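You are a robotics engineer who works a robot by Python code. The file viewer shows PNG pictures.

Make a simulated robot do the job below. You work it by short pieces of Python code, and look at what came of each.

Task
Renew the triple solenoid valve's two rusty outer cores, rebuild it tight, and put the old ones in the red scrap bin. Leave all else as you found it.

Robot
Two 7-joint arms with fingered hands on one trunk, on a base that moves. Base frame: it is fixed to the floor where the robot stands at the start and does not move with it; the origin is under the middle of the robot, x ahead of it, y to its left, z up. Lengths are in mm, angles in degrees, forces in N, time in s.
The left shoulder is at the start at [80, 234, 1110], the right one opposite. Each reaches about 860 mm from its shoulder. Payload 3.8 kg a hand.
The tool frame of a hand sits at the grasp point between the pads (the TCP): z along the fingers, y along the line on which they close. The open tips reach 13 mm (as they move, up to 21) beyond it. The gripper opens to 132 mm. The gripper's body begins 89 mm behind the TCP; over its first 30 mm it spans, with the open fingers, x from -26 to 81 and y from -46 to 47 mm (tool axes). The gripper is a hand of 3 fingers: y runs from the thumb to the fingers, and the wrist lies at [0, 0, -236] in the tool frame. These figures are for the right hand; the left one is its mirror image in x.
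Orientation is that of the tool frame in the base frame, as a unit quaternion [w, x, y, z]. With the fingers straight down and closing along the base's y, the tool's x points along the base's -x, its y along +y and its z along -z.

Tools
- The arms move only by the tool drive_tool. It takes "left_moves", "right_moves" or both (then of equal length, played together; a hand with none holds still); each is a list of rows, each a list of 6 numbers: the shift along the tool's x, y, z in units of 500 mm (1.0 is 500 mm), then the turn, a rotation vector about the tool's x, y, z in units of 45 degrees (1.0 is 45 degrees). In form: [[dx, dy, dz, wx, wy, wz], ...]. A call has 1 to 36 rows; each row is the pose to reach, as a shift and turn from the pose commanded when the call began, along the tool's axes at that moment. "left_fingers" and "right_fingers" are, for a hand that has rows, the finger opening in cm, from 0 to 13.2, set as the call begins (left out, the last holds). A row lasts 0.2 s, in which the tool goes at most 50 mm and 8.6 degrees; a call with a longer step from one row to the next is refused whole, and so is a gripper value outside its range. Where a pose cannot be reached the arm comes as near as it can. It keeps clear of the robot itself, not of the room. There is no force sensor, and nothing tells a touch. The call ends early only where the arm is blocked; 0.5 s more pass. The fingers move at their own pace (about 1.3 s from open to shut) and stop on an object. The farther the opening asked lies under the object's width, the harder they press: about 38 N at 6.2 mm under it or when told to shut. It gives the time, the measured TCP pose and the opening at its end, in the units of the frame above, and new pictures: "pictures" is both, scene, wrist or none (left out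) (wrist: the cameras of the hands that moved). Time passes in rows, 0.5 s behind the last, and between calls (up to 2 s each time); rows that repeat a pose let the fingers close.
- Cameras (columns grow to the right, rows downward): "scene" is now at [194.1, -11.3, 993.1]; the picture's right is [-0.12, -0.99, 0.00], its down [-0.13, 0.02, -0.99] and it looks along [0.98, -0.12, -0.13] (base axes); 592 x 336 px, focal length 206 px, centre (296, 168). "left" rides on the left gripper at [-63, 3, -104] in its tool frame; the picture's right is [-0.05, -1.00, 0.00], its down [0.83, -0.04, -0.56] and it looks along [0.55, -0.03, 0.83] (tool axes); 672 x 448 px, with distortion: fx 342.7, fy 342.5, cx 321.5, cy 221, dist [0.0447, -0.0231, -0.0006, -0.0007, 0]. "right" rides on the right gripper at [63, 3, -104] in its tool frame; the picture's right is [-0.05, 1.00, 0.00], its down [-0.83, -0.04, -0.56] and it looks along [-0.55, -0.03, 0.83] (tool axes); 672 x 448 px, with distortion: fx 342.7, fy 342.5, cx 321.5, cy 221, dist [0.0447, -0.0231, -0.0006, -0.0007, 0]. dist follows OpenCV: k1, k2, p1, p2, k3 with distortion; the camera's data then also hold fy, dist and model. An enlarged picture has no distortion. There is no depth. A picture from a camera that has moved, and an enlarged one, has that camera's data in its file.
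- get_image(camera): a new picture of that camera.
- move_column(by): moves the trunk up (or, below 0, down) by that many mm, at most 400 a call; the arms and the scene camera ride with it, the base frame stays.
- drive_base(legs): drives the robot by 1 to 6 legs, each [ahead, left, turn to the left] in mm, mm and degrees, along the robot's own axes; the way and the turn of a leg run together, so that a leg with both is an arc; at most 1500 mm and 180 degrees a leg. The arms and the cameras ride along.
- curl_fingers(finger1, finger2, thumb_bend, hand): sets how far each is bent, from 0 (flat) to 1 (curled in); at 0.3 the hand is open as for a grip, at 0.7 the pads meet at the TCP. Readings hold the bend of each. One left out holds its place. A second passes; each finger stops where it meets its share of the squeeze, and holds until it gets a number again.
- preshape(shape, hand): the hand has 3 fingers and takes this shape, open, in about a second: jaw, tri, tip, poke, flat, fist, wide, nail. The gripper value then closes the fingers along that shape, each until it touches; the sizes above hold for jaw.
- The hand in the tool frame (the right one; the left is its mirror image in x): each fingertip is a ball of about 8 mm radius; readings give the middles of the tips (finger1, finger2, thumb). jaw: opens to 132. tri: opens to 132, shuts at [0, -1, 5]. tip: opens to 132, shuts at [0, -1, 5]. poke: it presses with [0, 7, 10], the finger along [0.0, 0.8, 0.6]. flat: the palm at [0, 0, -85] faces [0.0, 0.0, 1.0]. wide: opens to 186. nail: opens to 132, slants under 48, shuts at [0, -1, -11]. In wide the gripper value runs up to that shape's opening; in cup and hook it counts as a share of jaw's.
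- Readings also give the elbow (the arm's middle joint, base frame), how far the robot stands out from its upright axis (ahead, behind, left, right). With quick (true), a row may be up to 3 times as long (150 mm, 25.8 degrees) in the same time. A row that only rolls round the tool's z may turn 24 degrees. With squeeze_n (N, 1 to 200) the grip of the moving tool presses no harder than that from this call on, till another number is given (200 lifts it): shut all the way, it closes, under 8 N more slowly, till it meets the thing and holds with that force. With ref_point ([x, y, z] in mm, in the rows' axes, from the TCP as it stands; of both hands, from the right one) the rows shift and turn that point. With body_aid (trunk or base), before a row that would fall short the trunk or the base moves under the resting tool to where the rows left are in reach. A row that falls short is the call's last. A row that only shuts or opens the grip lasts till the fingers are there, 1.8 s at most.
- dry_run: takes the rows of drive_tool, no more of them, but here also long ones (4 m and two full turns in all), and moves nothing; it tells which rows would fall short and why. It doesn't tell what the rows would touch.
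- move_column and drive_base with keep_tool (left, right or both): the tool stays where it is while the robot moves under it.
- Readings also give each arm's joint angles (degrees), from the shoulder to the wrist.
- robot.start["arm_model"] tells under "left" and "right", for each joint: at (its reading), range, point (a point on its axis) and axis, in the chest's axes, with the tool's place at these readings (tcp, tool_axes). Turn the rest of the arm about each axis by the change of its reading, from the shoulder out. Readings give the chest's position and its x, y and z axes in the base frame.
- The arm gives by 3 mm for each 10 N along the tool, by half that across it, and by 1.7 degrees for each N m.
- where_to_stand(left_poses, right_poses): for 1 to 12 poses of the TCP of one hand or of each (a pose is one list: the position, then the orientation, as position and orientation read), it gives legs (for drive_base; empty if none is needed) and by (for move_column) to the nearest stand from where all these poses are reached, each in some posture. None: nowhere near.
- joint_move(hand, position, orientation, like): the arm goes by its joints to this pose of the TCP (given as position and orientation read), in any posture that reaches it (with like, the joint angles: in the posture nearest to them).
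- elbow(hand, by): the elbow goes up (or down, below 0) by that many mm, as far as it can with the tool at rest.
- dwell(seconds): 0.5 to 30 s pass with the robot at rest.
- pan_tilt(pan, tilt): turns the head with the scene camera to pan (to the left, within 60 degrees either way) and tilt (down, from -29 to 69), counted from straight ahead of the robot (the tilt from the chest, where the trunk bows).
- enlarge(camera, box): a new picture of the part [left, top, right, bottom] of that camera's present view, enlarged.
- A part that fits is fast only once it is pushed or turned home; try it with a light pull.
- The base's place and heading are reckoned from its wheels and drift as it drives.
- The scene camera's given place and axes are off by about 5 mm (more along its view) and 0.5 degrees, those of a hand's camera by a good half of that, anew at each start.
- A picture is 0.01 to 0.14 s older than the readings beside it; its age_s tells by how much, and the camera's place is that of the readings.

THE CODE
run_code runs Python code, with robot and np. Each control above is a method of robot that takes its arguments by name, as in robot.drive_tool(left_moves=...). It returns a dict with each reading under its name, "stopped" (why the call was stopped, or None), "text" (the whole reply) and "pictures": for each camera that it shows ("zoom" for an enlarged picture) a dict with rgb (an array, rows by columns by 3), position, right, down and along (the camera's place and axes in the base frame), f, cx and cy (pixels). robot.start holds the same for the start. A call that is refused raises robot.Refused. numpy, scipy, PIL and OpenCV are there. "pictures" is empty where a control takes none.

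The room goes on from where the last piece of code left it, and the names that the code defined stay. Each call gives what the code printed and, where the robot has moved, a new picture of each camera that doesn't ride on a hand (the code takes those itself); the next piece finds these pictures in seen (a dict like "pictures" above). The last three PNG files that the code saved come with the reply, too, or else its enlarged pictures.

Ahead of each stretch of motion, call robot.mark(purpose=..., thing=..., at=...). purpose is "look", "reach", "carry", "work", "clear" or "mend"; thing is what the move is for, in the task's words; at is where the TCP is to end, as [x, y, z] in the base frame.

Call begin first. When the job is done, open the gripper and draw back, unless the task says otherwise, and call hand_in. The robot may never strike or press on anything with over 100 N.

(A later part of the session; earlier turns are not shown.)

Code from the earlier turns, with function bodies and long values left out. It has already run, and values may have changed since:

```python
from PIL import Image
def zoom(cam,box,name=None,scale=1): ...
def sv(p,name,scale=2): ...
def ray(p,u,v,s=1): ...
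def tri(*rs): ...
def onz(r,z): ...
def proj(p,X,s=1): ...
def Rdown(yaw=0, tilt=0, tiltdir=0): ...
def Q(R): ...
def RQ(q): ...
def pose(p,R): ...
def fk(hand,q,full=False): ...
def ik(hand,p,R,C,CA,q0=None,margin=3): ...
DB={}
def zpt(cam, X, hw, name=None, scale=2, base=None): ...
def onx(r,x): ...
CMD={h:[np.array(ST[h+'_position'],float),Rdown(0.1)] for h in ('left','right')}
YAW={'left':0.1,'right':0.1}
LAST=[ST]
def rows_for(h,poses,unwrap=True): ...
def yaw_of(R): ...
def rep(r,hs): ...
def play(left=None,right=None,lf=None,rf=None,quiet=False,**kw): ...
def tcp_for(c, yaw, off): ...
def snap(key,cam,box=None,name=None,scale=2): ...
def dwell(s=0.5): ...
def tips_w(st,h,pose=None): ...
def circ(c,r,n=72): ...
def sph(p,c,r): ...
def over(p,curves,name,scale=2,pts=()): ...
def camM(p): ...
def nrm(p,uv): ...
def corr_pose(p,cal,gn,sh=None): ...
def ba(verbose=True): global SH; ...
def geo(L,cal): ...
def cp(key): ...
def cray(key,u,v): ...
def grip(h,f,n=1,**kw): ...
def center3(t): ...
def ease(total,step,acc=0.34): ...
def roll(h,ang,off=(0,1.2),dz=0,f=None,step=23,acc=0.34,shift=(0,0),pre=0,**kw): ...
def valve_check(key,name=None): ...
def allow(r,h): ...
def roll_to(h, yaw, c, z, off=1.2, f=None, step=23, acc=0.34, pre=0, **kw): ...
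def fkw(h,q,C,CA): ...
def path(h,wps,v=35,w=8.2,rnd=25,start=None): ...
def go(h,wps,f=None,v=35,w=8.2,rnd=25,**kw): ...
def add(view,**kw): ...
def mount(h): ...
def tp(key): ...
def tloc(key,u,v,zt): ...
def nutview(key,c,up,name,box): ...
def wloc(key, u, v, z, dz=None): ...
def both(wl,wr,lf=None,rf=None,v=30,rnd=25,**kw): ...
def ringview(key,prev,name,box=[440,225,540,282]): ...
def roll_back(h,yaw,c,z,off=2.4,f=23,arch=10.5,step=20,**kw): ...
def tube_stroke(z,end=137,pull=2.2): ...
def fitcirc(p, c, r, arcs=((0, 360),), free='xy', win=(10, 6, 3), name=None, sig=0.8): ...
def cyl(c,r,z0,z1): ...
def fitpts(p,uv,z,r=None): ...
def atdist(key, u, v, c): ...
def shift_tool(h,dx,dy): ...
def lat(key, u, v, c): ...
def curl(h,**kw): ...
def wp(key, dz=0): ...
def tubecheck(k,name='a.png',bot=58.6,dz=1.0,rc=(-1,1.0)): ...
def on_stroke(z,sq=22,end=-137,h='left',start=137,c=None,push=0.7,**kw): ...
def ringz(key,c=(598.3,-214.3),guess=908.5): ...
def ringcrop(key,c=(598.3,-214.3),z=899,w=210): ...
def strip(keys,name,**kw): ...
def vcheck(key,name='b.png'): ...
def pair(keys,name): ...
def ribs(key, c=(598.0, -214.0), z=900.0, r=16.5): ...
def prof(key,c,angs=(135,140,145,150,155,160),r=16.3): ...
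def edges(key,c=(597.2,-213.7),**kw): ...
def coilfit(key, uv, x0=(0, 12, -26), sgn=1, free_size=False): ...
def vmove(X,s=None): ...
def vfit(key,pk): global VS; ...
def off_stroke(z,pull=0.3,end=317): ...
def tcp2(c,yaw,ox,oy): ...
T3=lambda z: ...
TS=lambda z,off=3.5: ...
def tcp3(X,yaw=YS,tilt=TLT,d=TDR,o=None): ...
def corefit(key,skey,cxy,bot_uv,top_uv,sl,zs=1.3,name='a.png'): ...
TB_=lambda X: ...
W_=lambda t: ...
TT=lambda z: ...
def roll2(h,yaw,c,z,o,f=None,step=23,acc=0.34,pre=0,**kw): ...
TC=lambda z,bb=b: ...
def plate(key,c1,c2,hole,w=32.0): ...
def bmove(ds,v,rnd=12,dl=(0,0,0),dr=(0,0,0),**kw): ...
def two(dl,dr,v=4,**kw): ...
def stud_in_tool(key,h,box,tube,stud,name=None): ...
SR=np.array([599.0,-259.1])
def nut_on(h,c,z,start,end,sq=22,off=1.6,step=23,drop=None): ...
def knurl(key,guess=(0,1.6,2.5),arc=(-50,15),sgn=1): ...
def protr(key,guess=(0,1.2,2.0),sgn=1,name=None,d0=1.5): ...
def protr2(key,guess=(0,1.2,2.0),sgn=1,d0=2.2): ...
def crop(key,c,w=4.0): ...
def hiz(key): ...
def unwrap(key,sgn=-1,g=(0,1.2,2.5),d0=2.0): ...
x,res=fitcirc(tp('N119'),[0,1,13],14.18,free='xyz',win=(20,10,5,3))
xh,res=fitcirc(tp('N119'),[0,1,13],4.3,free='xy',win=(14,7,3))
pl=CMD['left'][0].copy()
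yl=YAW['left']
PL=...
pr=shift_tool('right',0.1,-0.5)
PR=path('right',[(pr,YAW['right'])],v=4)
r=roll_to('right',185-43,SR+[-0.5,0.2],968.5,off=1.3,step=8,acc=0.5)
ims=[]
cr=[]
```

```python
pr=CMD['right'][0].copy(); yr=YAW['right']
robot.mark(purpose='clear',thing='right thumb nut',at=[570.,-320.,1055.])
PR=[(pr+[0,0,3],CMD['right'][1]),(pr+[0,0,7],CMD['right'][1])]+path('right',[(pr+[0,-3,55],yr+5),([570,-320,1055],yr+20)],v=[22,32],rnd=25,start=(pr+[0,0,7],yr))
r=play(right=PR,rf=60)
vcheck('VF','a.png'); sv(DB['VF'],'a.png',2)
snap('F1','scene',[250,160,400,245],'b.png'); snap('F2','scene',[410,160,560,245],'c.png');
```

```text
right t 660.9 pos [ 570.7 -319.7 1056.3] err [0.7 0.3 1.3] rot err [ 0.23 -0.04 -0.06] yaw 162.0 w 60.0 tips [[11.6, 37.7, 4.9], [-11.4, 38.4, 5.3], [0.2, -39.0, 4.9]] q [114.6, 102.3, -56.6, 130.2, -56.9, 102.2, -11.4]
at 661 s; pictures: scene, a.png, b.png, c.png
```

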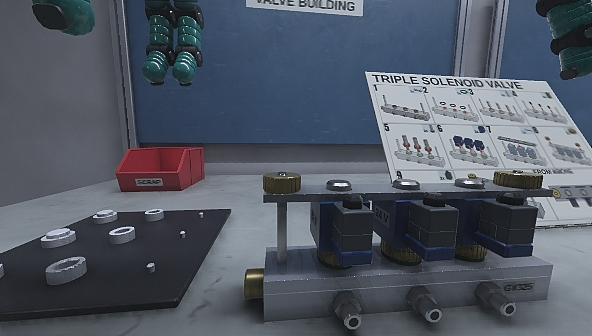

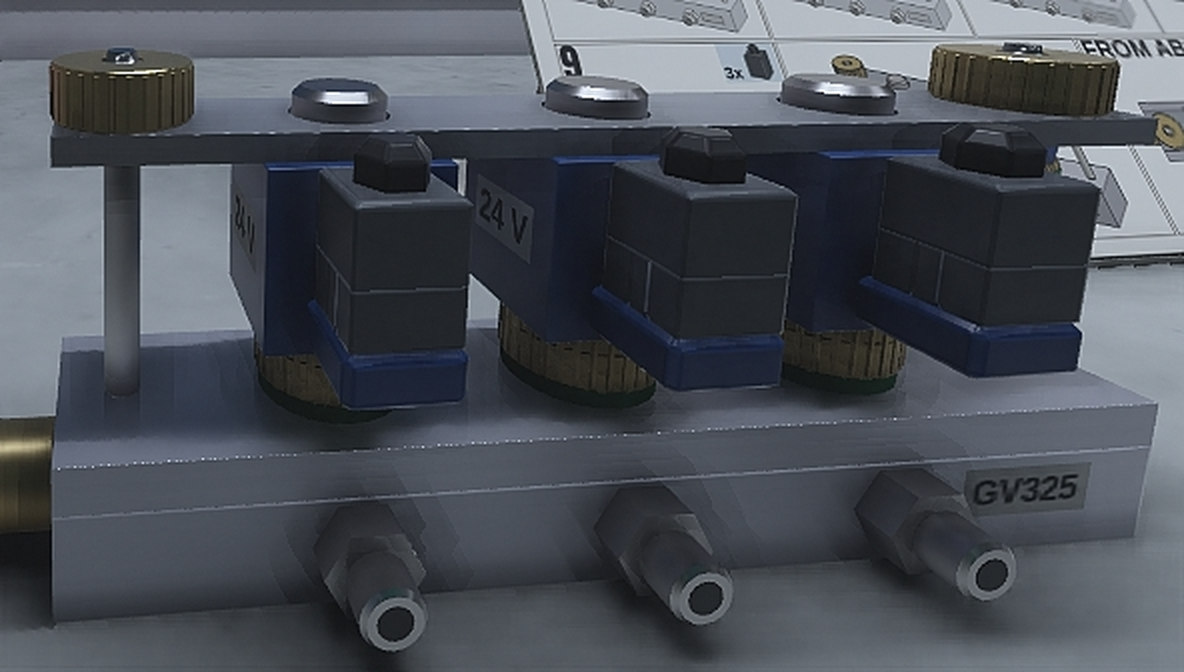

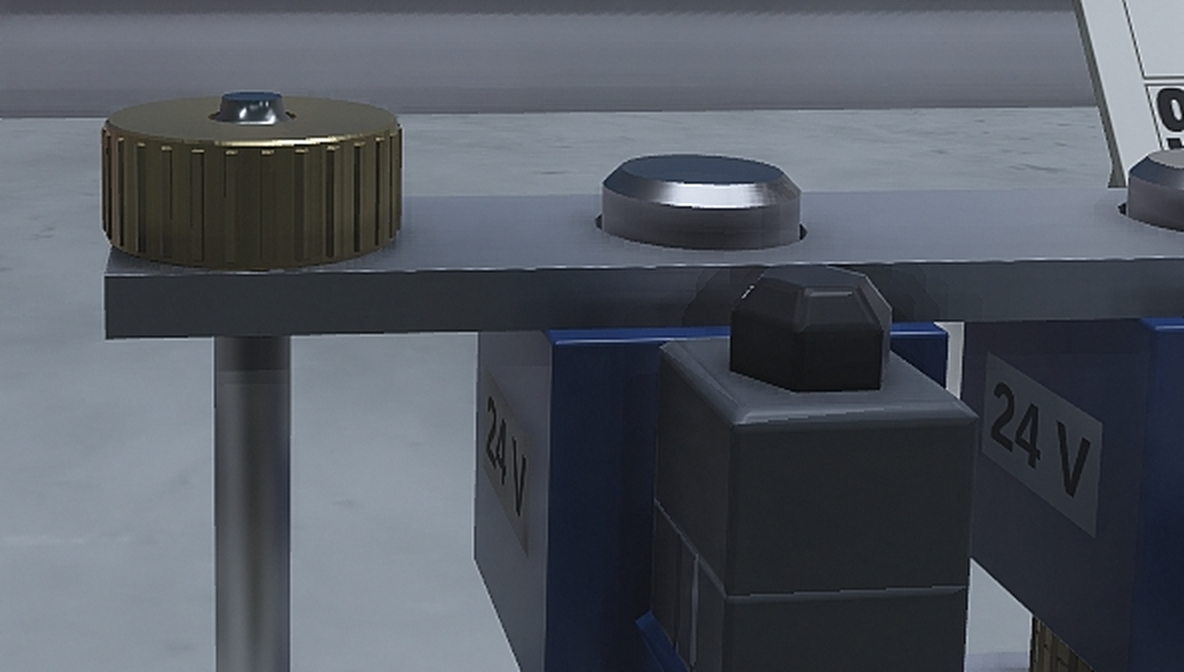

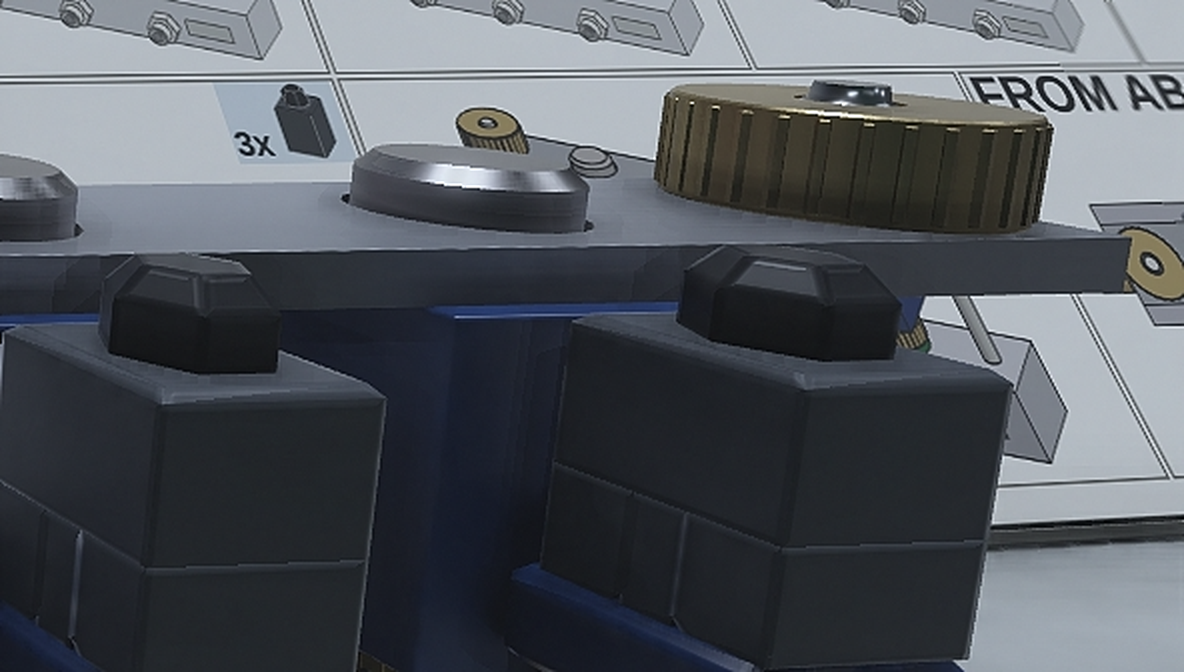

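```python
vfit('VF',dict(bodyFRB=(1136,535),bodyFRT=(1157,403),bodyFLB=(52,622),nozL=(394,622),nozM=(704,597),nozR=(989,573),studL=(122,51),studR=(1022,45),tubeL=(339,86),tubeM=(597,82)))
for k in ['S1a','S1b','S1c','S2a','S2z','S2y','S2x','SZ1','SZ2','SZ3','S1']: print(k,DB[k]['rgb'].shape,round(DB[k]['f']),np.round(DB[k]['position']))
W=np.zeros((336*3,592*3,3),np.uint8)
for i,k in enumerate(['S1a','S1b','S1c','S2a','S2z','S2y','S2x','SZ1','S1']):
    a=DB[k]['rgb'][:336,:592]; W[336*(i//3):336*(i//3)+a.shape[0],592*(i%3):592*(i%3)+a.shape[1]]=a
Image.fromarray(W).save('a.png')
snap('FL','left',None,'b.png'); snap('FR','right',None,'c.png');
```

```text
valve shift [ 1.23 -0.01 -1.59] res [-1.1  1.5 -1.3  0.1  1.4 -0.8 -1.4  1.3  1.   0.1  1.6 -0.5 -0.4 -1.9  0.7 -2.3 -0.2 -1.7 -0.4 -0.6]
{'studR': array([ 595.7, -259.4]), 'tubeR': array([ 596.5, -213.2]), 'tubeL': array([598.9, -97.3]), 'studL': array([599.7, -51.3])}
S1a (336, 592, 3) 1015 [432. -41. 993.]
S1b (336, 592, 3) 1107 [432. -41. 993.]
S1c (336, 592, 3) 623 [432. -41. 993.]
S2a (336, 592, 3) 628 [432. -41. 991.]
S2z (336, 592, 3) 853 [432. -41. 991.]
S2y (336, 592, 3) 801 [432. -41. 991.]
S2x (336, 592, 3) 864 [432. -41. 991.]
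SZ1 (336, 592, 3) 858 [194. -11. 993.]
SZ2 (336, 592, 3) 1160 [194. -11. 993.]
SZ3 (336, 592, 3) 1432 [194. -11. 993.]
S1 (336, 592, 3) 206 [432. -41. 993.]
at 661 s; pictures: a.png, b.png, c.png
```

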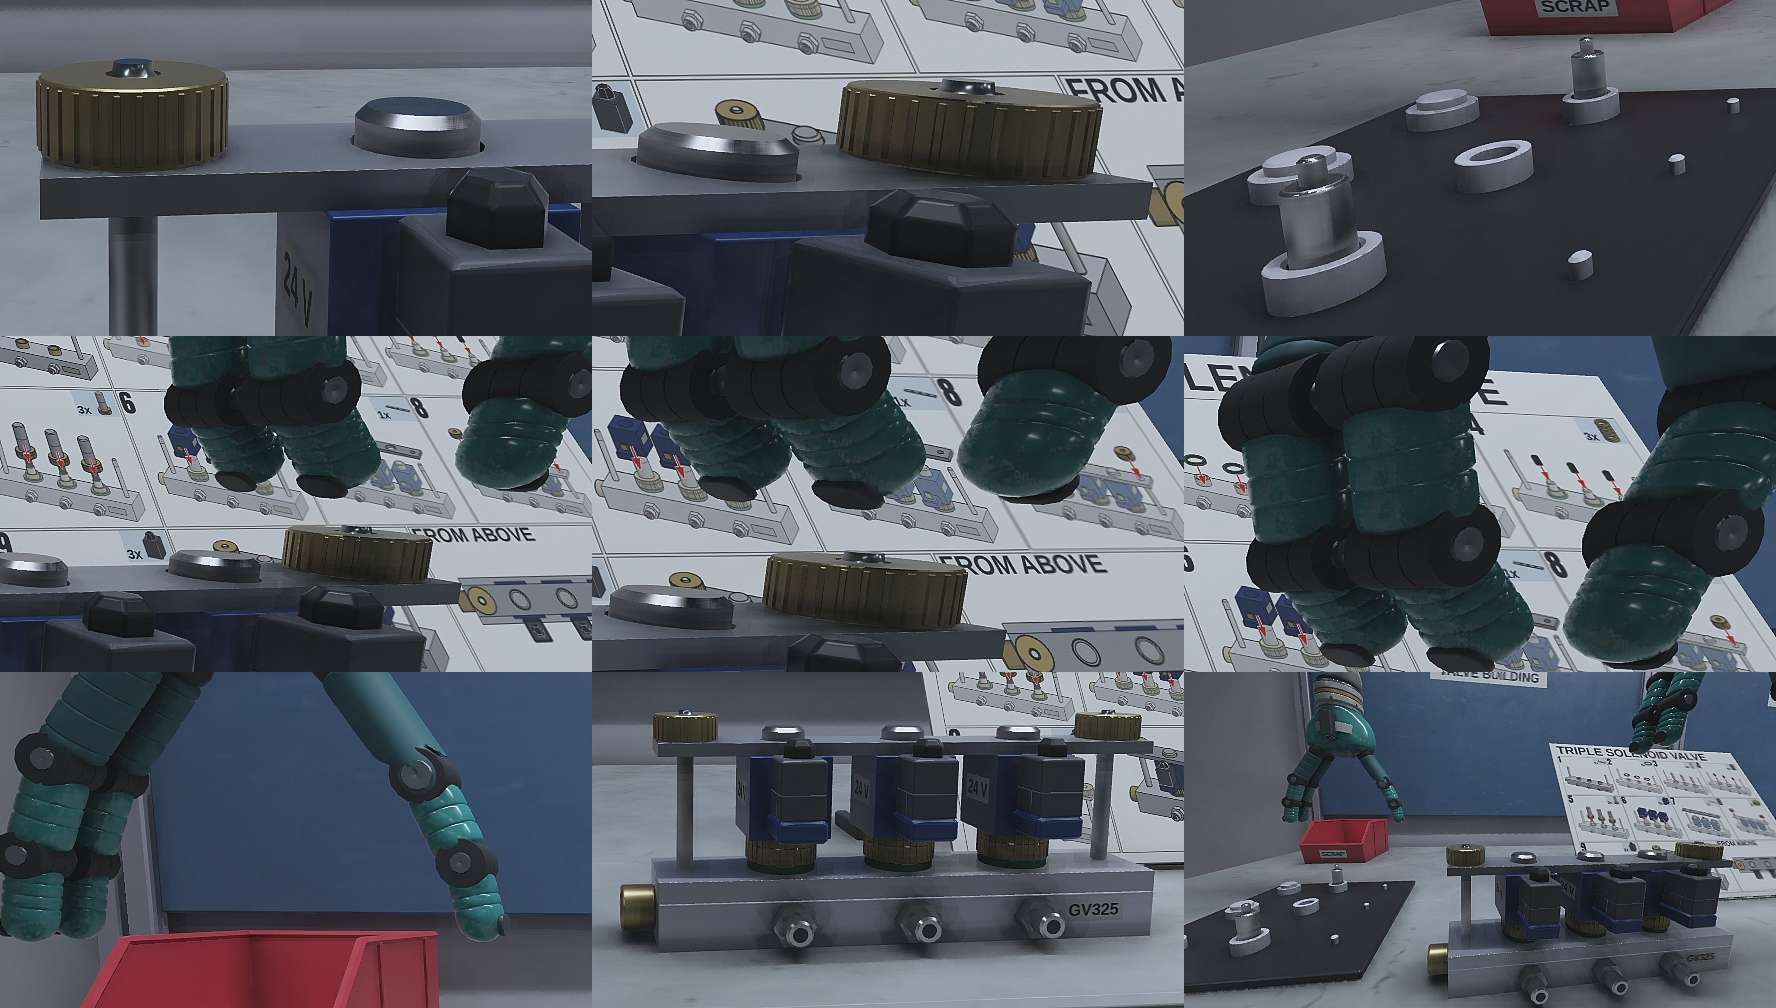

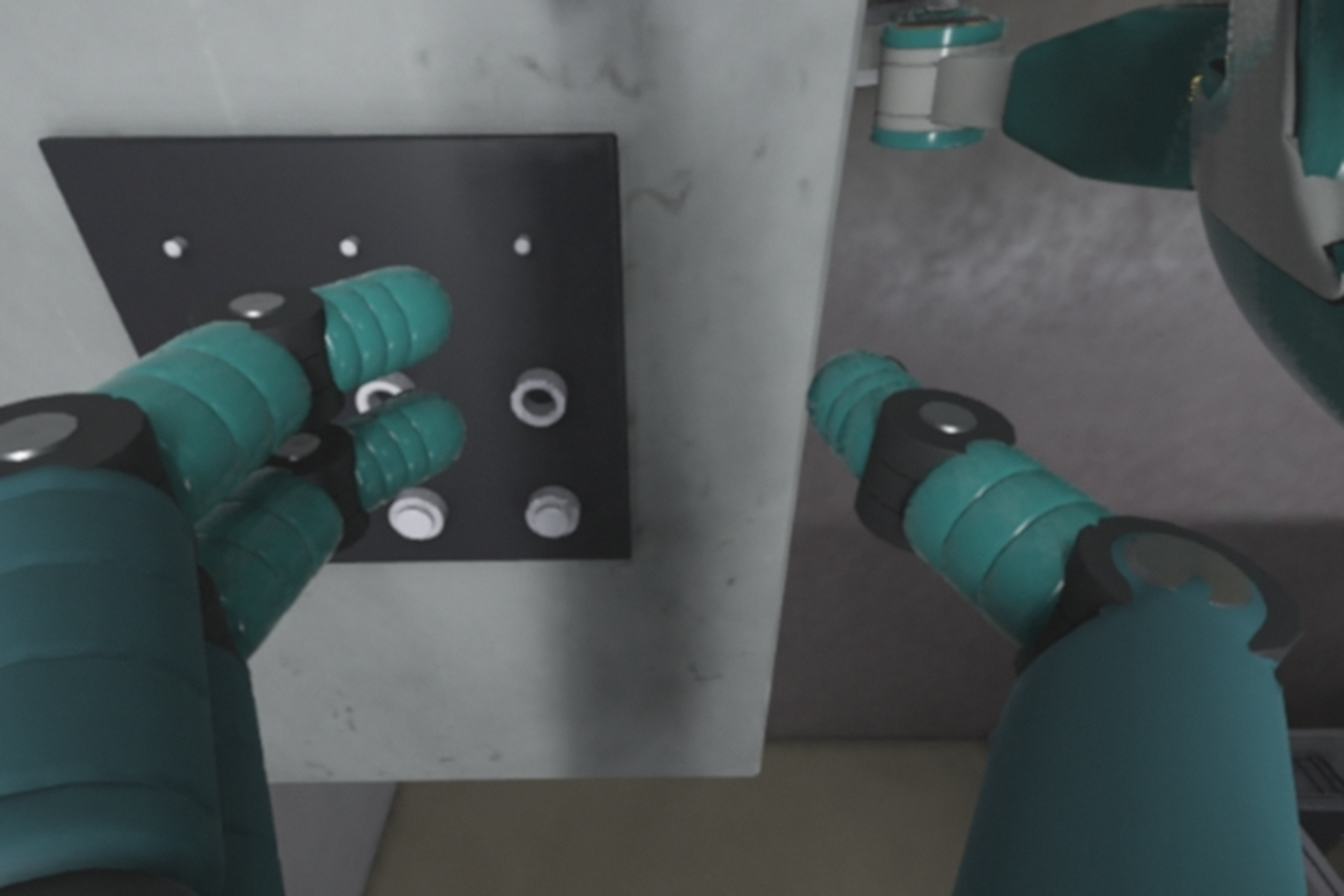

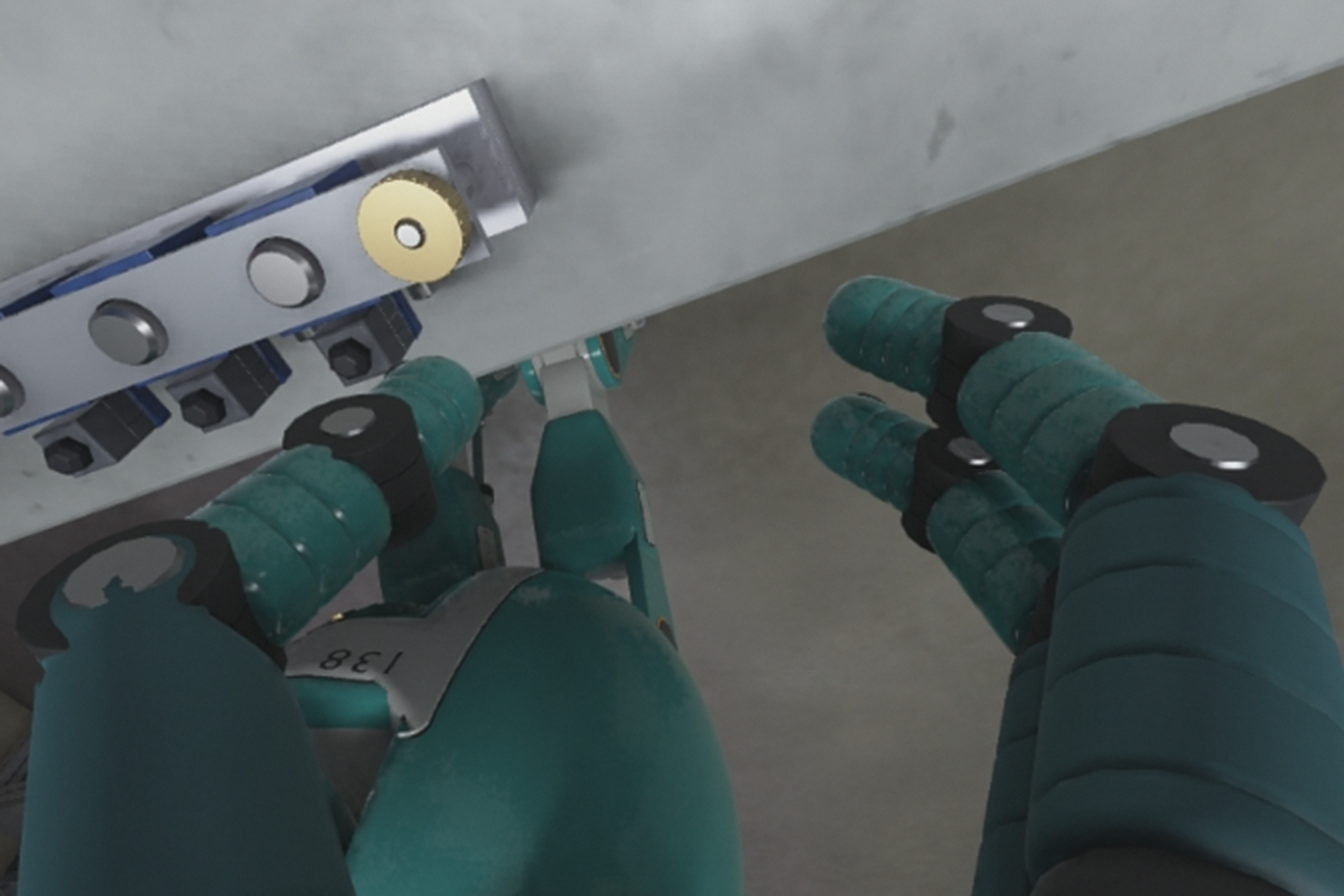

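```python
snap('FR2','right',[0,50,280,250],'a.png')
snap('F3','scene',[290,215,545,300],'b.png')
snap('F4','scene',[258,160,308,188]); snap('F5','scene',[490,160,550,194]); pair(['F4','F5'],'c.png')
```

```text
at 661 s; pictures: a.png, b.png, c.png
```

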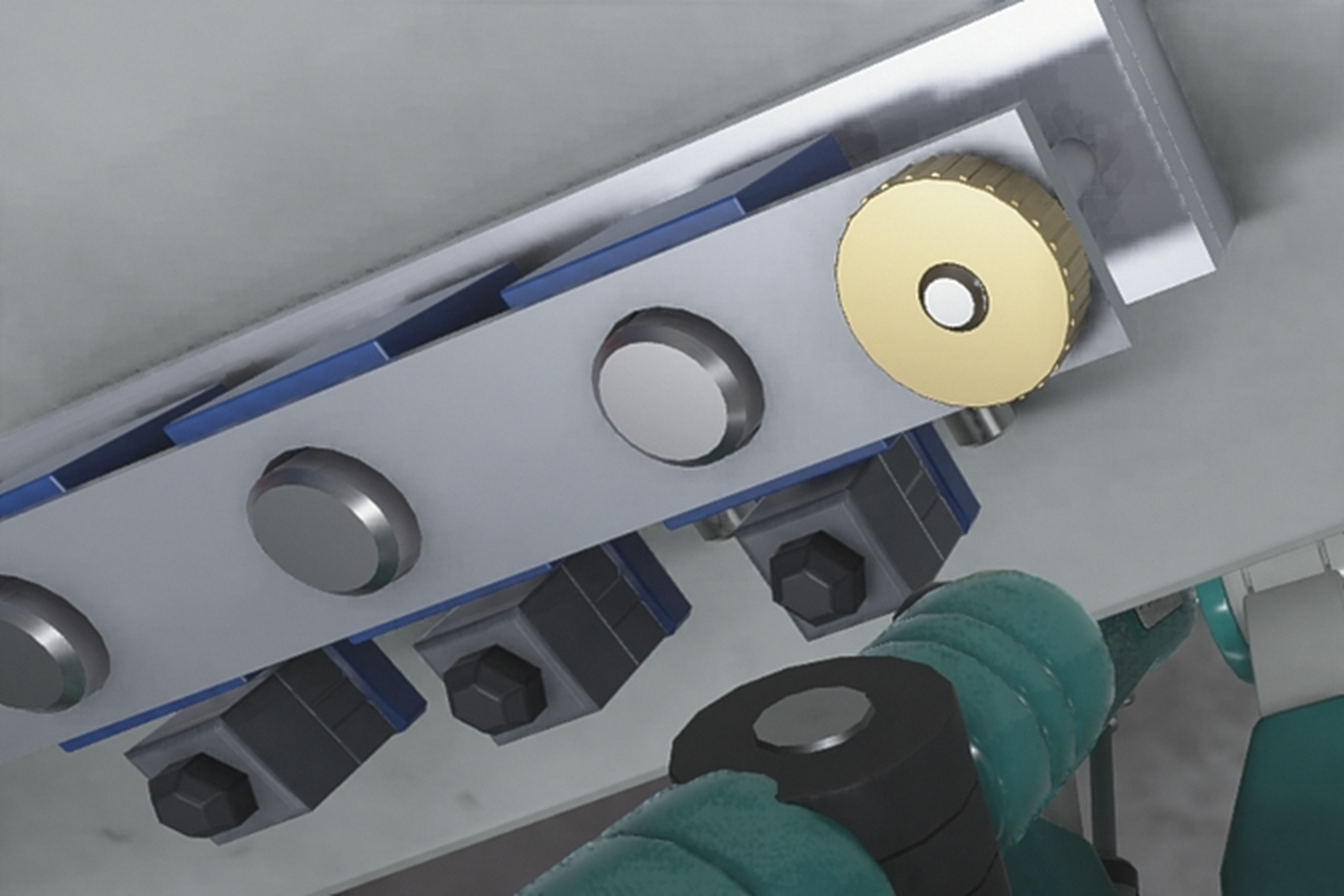

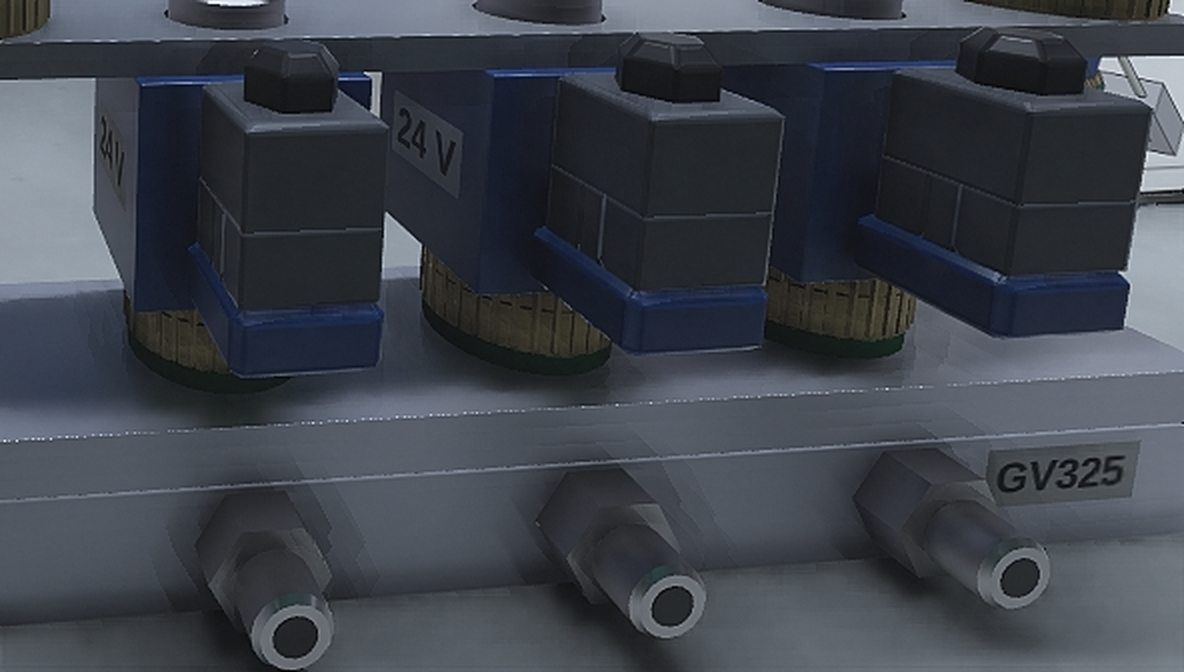

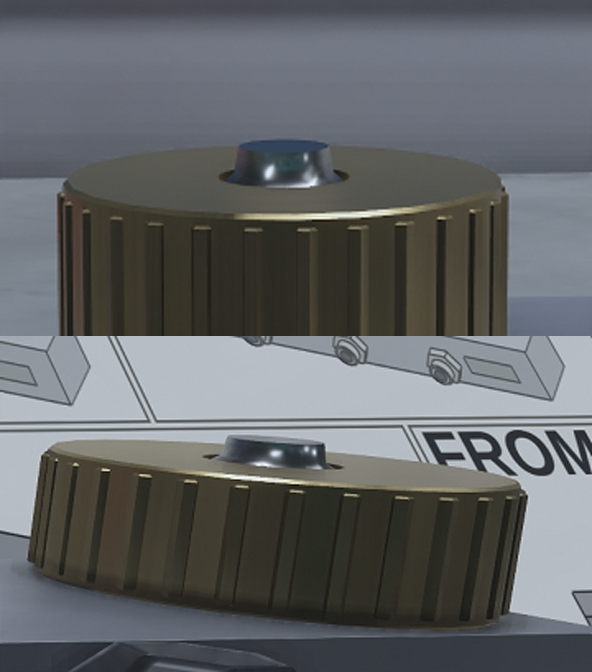

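Request:
hand_in()

```text
Handed in.
```

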